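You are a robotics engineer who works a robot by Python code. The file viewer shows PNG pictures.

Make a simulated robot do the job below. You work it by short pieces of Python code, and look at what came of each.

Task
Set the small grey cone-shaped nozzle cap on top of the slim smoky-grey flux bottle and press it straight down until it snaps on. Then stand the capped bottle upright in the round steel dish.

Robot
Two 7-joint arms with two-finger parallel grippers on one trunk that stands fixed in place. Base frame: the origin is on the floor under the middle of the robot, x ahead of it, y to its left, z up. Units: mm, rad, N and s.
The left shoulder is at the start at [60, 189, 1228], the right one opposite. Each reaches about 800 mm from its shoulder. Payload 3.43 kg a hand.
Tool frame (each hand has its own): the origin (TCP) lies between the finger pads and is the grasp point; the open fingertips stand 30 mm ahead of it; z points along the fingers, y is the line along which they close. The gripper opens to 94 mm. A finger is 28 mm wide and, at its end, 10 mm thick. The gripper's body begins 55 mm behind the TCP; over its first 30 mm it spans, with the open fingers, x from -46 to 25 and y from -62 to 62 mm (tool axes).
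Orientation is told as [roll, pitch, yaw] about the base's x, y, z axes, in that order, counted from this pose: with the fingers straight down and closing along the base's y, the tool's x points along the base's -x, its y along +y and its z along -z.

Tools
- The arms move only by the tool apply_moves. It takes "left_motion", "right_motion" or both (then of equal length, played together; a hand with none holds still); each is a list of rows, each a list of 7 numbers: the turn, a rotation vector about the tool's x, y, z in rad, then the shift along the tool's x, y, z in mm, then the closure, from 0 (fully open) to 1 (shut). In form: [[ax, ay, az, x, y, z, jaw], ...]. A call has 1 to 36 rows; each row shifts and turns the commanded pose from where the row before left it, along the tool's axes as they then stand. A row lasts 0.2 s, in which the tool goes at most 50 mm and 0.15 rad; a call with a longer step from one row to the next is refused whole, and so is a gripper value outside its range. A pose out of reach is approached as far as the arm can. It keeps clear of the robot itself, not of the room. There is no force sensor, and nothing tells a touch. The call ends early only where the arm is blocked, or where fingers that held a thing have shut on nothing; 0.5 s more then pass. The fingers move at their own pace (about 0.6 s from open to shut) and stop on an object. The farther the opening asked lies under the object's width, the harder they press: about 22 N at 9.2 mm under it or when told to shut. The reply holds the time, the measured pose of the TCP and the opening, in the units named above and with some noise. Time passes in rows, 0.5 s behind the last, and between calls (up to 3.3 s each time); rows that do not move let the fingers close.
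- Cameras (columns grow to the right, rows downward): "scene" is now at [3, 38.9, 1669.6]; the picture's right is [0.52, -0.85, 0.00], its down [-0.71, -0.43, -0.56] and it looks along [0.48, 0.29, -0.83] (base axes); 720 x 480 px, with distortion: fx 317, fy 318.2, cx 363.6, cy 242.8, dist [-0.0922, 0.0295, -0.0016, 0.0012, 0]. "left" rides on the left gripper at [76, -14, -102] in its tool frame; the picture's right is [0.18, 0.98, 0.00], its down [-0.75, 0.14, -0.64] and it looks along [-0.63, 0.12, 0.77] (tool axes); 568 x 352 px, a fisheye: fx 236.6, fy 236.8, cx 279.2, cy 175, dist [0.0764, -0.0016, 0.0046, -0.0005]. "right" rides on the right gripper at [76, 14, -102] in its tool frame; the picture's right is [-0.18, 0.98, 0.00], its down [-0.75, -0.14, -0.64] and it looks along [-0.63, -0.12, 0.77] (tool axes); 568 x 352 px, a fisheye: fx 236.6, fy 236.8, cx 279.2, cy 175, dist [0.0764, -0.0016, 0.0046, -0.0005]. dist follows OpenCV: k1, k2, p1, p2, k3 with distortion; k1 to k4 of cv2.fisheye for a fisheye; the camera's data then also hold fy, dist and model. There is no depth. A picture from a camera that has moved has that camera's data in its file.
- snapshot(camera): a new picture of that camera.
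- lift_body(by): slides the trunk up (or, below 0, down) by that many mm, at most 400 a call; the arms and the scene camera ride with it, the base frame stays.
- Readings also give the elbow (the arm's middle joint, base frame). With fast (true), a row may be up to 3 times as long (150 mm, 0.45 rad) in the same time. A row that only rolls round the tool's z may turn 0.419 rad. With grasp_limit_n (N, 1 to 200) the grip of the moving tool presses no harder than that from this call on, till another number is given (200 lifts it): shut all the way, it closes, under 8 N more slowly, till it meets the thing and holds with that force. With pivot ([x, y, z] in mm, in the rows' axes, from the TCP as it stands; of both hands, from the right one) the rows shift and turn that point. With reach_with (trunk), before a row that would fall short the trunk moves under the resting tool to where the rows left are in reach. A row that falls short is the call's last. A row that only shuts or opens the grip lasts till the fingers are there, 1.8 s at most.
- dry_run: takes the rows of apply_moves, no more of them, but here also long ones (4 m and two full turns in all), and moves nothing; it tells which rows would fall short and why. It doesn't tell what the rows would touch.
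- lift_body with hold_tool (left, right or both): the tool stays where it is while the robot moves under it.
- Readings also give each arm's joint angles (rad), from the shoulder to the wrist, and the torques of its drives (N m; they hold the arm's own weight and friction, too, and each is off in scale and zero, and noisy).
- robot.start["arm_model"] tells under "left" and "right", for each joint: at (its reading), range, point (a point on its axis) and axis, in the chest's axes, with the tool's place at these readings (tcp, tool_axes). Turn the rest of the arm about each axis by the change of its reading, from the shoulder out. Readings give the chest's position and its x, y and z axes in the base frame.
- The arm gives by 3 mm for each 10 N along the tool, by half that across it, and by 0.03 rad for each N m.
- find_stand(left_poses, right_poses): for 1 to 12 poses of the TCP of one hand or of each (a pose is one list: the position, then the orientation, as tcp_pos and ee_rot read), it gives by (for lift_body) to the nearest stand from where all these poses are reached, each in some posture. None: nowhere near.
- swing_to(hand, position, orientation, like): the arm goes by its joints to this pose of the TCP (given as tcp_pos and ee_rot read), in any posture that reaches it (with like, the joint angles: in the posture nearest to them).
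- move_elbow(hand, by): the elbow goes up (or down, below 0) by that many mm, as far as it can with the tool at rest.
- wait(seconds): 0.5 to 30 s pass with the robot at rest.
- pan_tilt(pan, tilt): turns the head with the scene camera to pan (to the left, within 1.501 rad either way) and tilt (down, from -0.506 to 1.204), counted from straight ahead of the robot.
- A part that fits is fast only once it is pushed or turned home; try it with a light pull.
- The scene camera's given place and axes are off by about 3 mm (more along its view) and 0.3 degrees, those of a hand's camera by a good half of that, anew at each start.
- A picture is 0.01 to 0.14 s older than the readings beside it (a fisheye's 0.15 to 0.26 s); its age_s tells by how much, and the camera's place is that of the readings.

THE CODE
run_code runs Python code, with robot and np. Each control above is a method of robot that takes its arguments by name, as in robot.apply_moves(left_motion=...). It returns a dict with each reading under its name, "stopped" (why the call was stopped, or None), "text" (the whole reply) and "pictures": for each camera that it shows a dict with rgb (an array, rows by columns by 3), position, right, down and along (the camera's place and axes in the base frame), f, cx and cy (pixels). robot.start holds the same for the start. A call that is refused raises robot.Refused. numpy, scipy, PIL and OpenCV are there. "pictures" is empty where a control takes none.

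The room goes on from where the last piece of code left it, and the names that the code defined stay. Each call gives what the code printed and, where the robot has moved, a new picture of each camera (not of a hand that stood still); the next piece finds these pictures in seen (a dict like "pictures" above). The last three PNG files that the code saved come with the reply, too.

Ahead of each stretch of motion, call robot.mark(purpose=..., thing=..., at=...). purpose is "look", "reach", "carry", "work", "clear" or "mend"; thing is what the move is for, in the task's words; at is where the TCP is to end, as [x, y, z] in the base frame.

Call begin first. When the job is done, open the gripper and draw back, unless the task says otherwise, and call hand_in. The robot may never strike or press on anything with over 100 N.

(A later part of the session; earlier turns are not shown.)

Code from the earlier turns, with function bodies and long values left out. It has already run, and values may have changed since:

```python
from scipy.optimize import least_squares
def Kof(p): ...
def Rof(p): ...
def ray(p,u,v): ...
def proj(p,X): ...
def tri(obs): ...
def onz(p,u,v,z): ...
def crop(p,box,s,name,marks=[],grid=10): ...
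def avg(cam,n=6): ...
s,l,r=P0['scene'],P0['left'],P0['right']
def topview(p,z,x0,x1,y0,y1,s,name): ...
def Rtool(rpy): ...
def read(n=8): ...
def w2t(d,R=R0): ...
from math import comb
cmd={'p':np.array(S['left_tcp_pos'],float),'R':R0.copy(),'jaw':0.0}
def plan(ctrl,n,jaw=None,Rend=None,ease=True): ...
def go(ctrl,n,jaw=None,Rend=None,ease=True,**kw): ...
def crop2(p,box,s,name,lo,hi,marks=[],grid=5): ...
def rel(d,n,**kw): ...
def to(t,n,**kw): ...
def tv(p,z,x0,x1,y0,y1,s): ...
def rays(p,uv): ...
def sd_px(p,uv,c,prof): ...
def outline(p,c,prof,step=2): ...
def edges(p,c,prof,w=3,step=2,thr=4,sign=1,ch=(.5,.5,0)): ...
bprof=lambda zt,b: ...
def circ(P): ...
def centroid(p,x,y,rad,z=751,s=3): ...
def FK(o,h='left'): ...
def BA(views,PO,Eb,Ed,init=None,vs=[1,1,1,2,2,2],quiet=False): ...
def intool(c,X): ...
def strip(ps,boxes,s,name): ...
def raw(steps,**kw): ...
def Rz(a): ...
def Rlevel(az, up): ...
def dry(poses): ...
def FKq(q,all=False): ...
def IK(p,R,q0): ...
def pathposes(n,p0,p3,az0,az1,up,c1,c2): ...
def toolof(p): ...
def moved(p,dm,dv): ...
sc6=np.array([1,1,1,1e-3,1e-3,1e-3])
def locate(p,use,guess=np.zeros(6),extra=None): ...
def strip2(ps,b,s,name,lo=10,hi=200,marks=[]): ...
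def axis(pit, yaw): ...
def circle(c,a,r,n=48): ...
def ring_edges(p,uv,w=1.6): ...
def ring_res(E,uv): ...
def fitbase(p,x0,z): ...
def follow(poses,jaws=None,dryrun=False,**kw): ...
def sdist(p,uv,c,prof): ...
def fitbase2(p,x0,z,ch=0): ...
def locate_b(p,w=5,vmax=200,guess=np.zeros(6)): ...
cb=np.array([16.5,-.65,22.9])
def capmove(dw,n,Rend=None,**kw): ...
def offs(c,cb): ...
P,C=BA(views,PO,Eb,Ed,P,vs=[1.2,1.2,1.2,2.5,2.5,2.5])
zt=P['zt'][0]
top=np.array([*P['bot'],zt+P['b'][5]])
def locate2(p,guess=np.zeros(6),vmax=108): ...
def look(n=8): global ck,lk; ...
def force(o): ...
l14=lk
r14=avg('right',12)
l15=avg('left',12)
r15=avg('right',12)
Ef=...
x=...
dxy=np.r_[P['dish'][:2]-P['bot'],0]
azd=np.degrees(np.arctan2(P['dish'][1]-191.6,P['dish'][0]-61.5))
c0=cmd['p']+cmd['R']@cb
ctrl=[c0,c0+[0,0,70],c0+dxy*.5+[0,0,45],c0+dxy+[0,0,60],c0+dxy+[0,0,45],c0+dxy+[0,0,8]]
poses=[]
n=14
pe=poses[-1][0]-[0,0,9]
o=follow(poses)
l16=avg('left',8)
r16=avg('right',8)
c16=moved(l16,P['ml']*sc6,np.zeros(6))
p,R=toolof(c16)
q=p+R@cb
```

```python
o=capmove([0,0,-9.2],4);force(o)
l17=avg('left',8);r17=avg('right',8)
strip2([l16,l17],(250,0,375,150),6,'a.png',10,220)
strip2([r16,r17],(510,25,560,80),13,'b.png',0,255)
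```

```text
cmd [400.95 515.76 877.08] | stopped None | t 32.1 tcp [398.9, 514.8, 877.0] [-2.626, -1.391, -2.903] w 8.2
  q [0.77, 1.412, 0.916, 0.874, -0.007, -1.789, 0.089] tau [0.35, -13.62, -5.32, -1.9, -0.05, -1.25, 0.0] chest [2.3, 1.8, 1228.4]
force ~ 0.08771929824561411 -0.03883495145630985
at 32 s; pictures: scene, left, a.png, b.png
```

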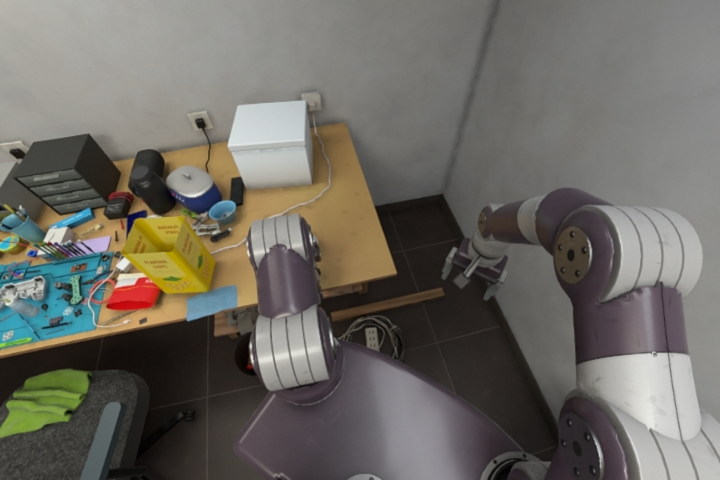

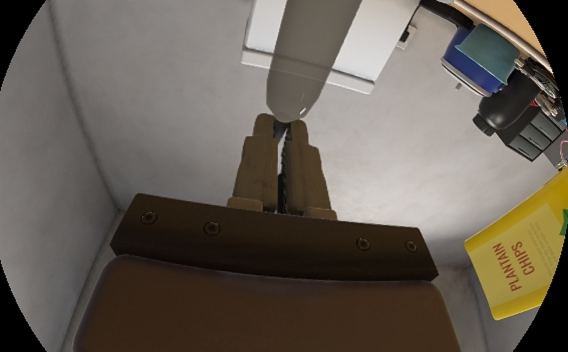

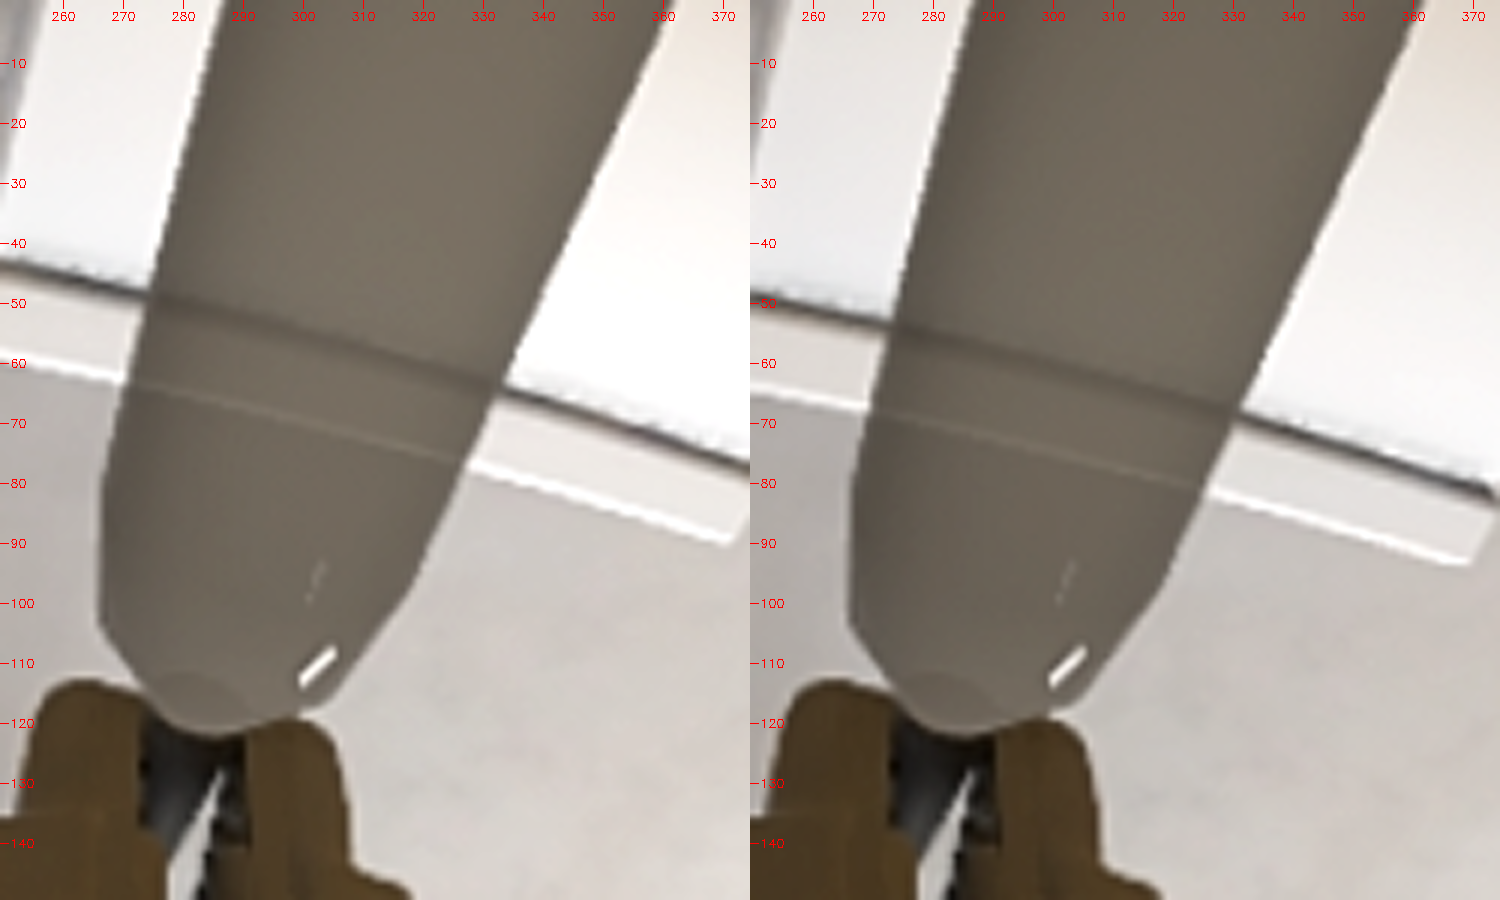

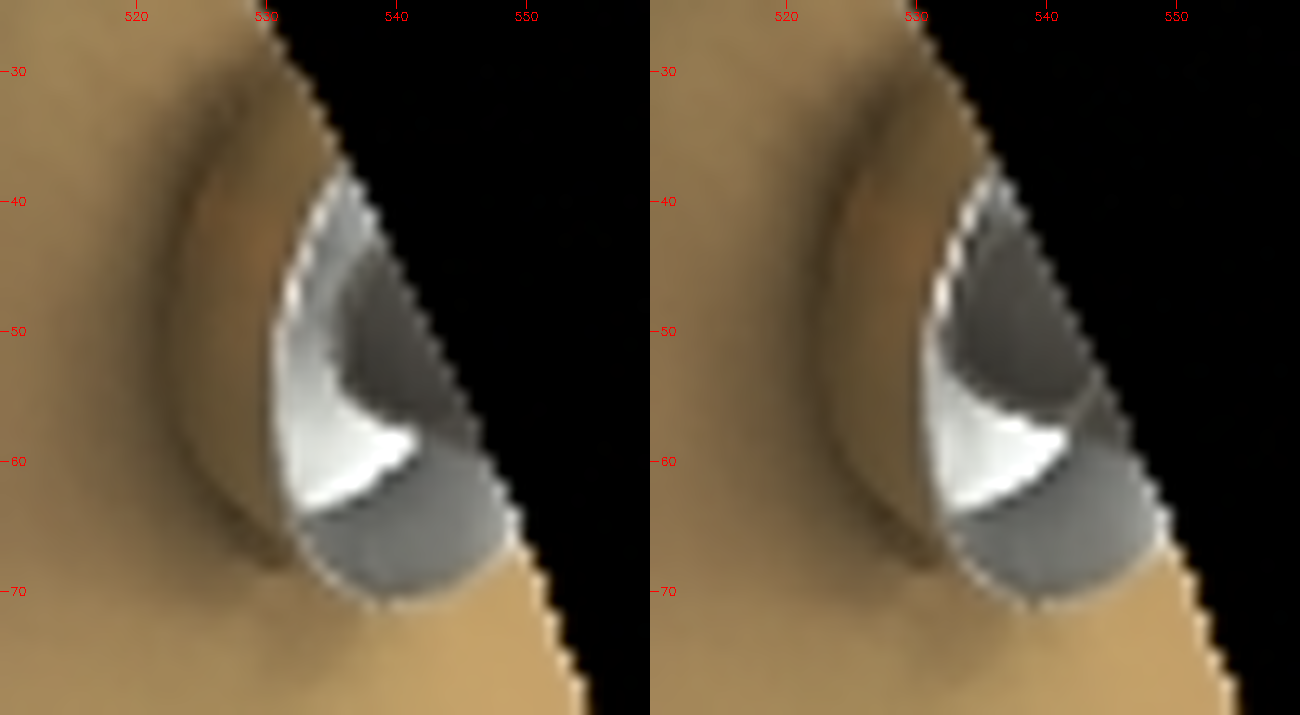

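```python
o=capmove([0,0,-2.5],2);force(o)
l18=avg('left',8)
strip2([l17,l18],(250,0,375,150),6,'a.png',10,220)
```

```text
cmd [400.95 515.76 874.58] | stopped None | t 32.7 tcp [399.2, 513.6, 876.6] [-2.632, -1.391, -2.899] w 8.2
  q [0.766, 1.415, 0.916, 0.871, -0.005, -1.791, 0.089] tau [0.08, -12.27, -4.64, -1.31, 0.03, -0.79, 0.01] chest [2.3, 1.7, 1228.4]
force ~ 2.1052631578947367 2.5825242718446604
at 33 s; pictures: scene, a.png
```

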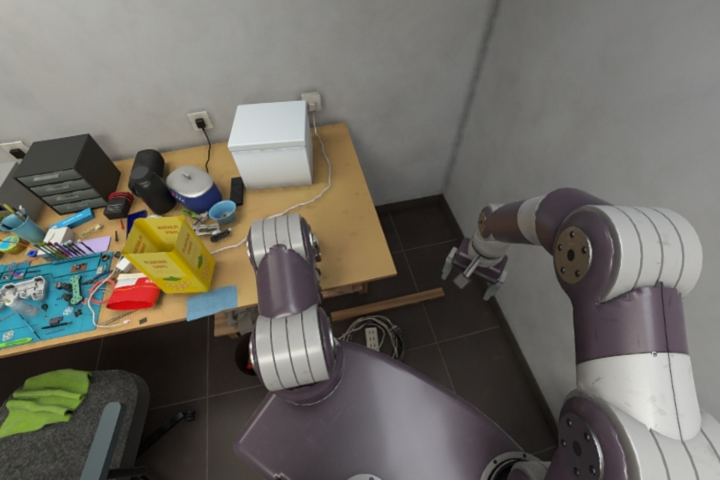

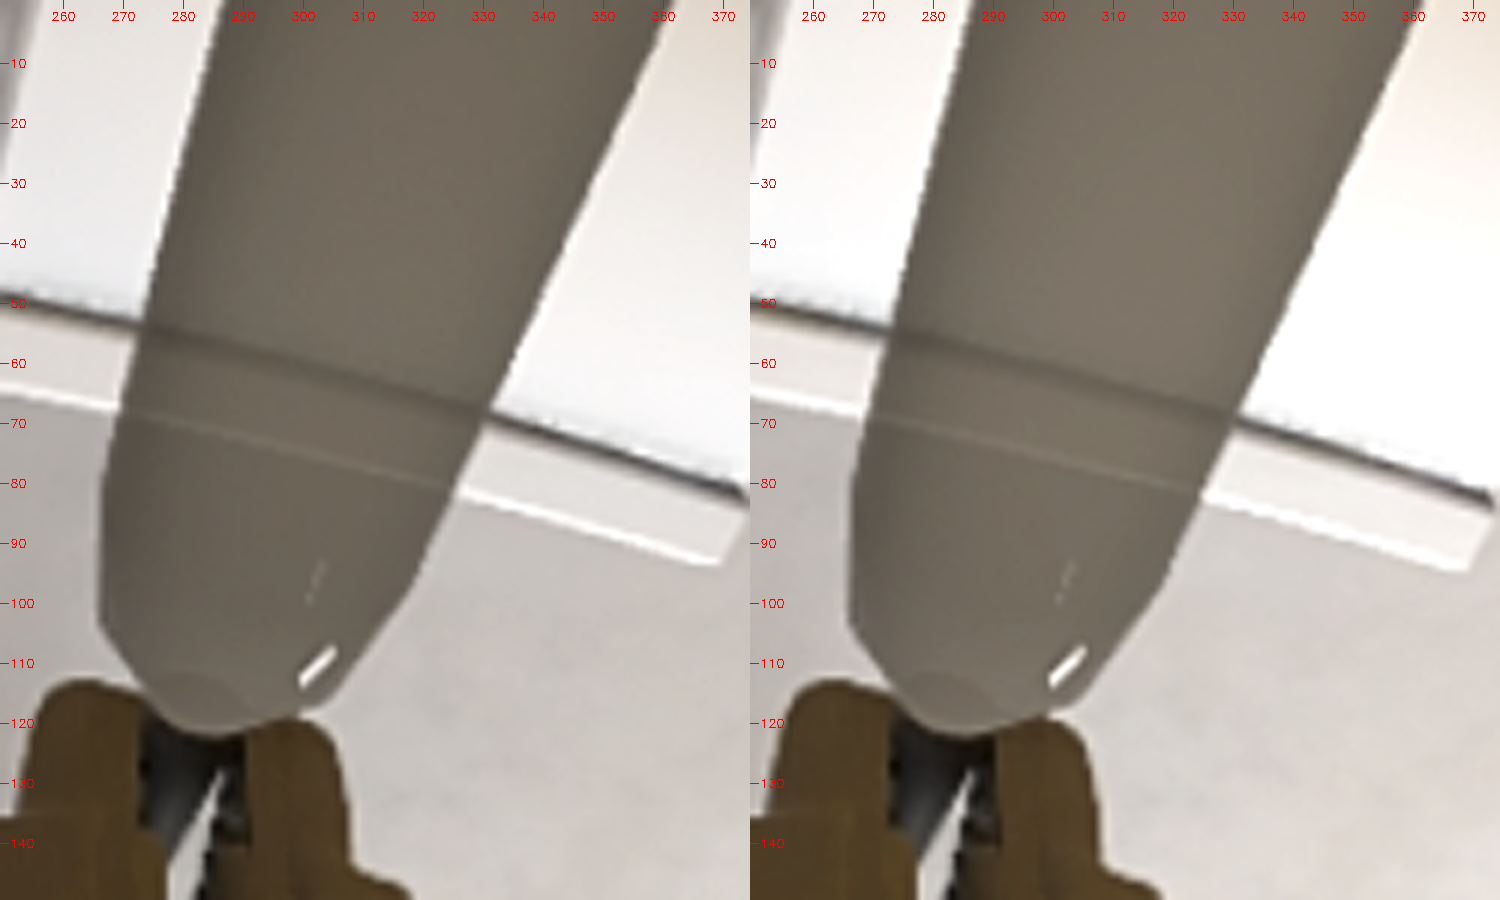

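```python
p0=cmd['p'].copy();Rs=cmd['R'].copy()
fd=np.array([np.cos(np.radians(azd)),np.sin(np.radians(azd)),0])
ctrl=[p0,p0-45*fd+[0,0,35],p0-75*fd+[0,0,105]]
poses=[(p0,Rs),(p0+[0,0,.5],Rs),(p0+[0,0,1],Rs)];jaws=[.8,.62,.45];n=10
for i in range(1,n+1):
    t=i/n;u=t*t*(3-2*t);q=sum(comb(2,k)*u**k*(1-u)**(2-k)*ctrl[k] for k in range(3))
    poses.append((q,Rlevel(azd,9-42*u)@Rz(-5*(1-u))));jaws.append(max(0,.45-.15*i))
t=follow(poses,jaws,dryrun=True);assert t.startswith('every')
robot.mark(purpose='clear',thing='capped flux bottle',at=[float(v) for v in poses[-1][0].round()])
o=follow(poses,jaws)
l19=avg('left',8);r19=avg('right',8);s19=avg('scene',8)
crop(l19,(220,0,380,130),7,'a.png');crop(s19,(250,190,400,300),7,'b.png');strip2([r,r19],(500,15,568,90),9,'c.png',0,255)
```

```text
every row is in reach 0.10925498867246101 19.543040391996335
cmd [346.7  463.97 979.58] | stopped None | t 36.4 tcp [345.1, 462.3, 979.1] [0.009, -0.997, 0.758] w 94.0
  q [0.766, 0.414, 0.995, 1.881, 0.002, -1.147, -0.005] tau [0.67, -10.47, -6.94, -0.93, -0.11, -1.08, 0.03] FK [343.59 461.59 981.78] chest [2.2, 1.6, 1228.4]
at 36 s; pictures: scene, left, a.png, b.png, c.png
```

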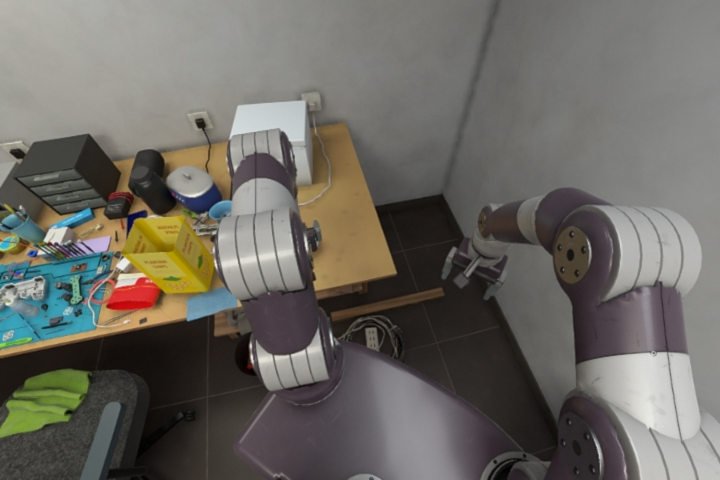

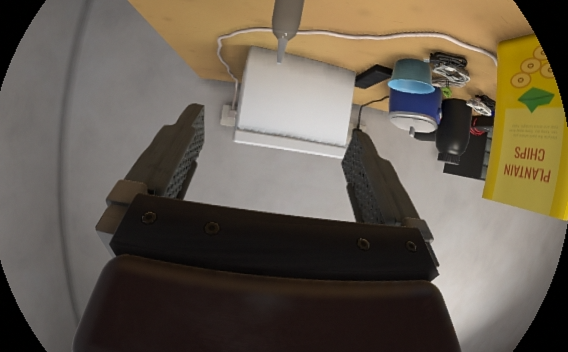

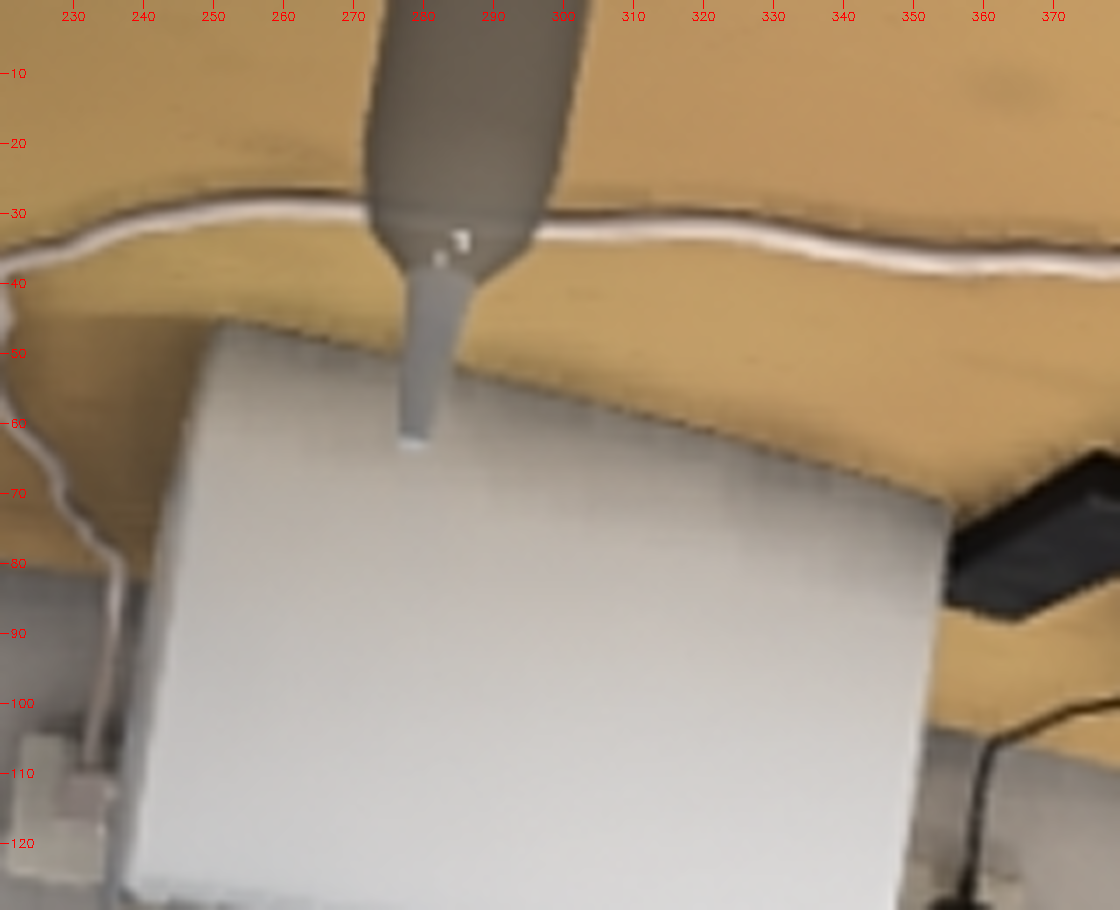

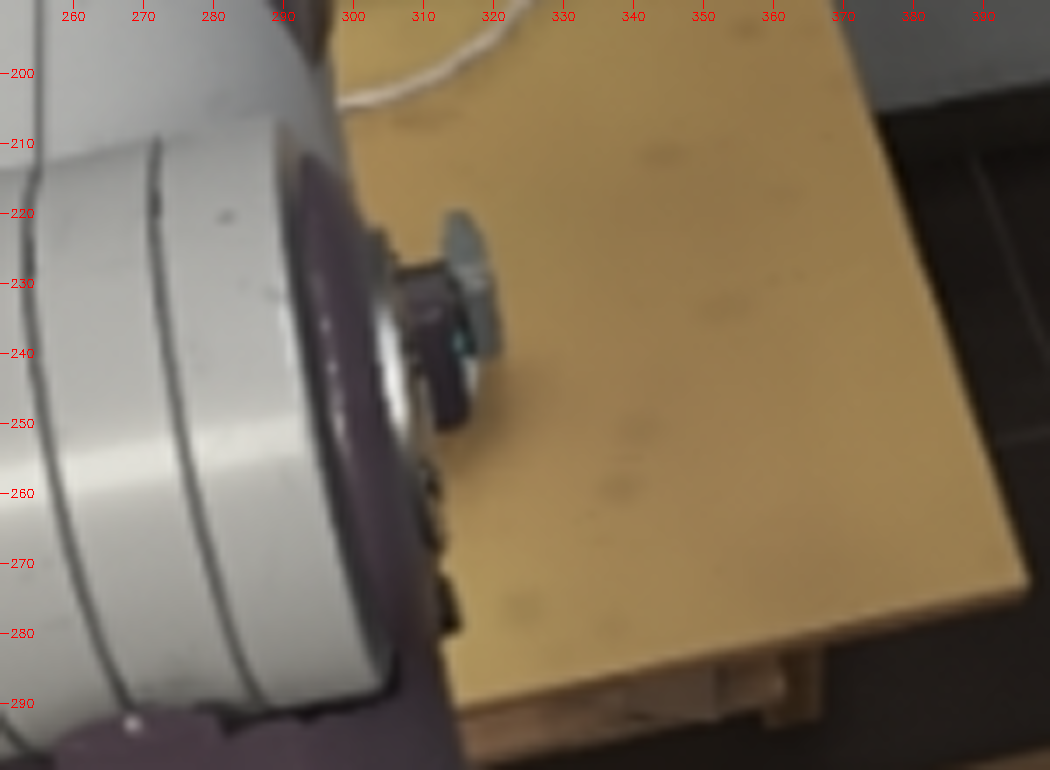

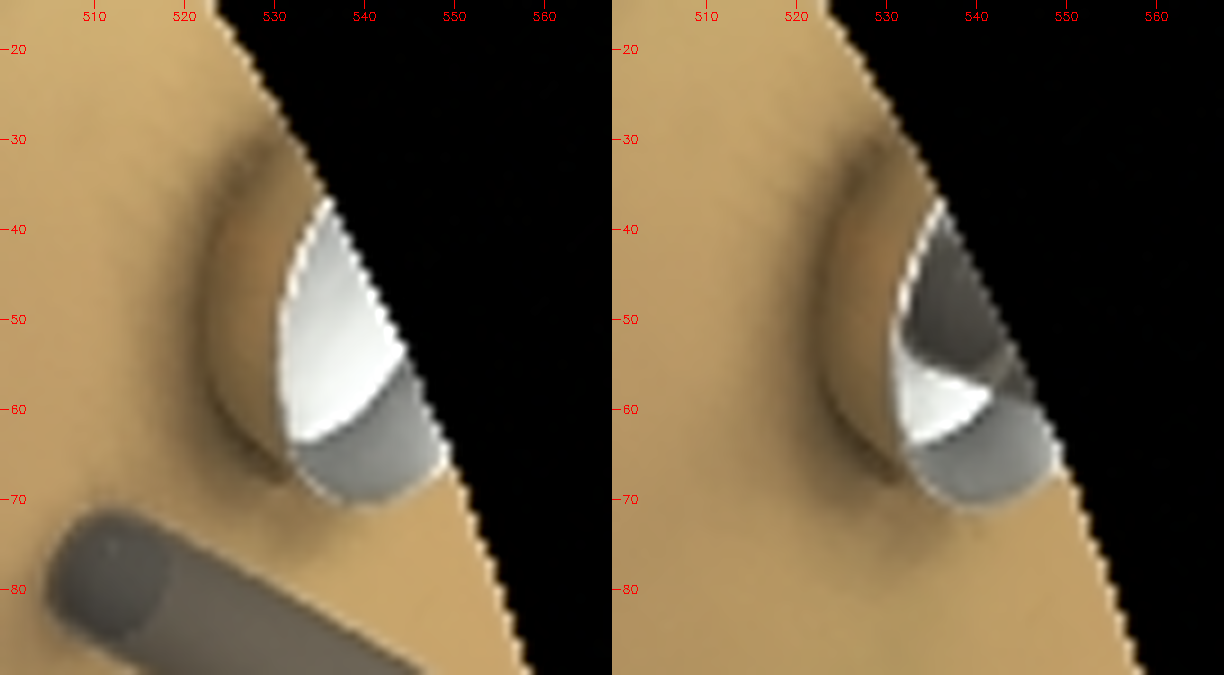

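```python
l20=avg('left',6);c=moved(l20,P['ml']*sc6,np.zeros(6))
pr=bprof(zt+3.5,P['b']);pr=pr+[(pr[-1][0]+25.3,2.1)]
E=edges(c,P['dish'][:2],pr,w=4,step=1,thr=5);E=E[E[:,1]<38]
x=least_squares(lambda v:np.r_[sd_px(c,E,v[:2],[(z+v[2],rr) for z,rr in pr])[0],v[2]/2],[418,532,0],loss='soft_l1');print(x.x,np.std(x.fun),'dish',P['dish'][:2])
crop(l20,(250,0,325,75),12,'a.png',marks=outline(c,x.x[:2],[(z+x.x[2],rr) for z,rr in pr],1)[0])
```

```text
[422.19 534.77  -2.05] 0.23410886135543535 dish [418.18 532.05]
at 36 s; pictures: a.png
```

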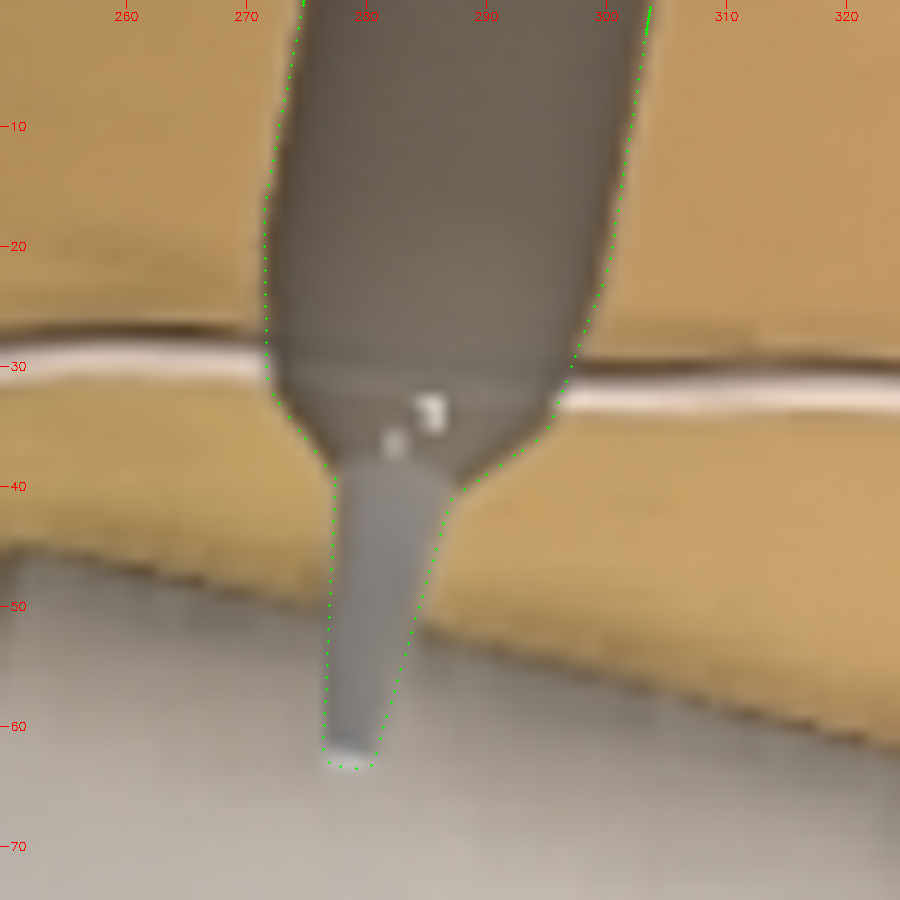

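Request:
hand_in()

```text
Handed in.
```

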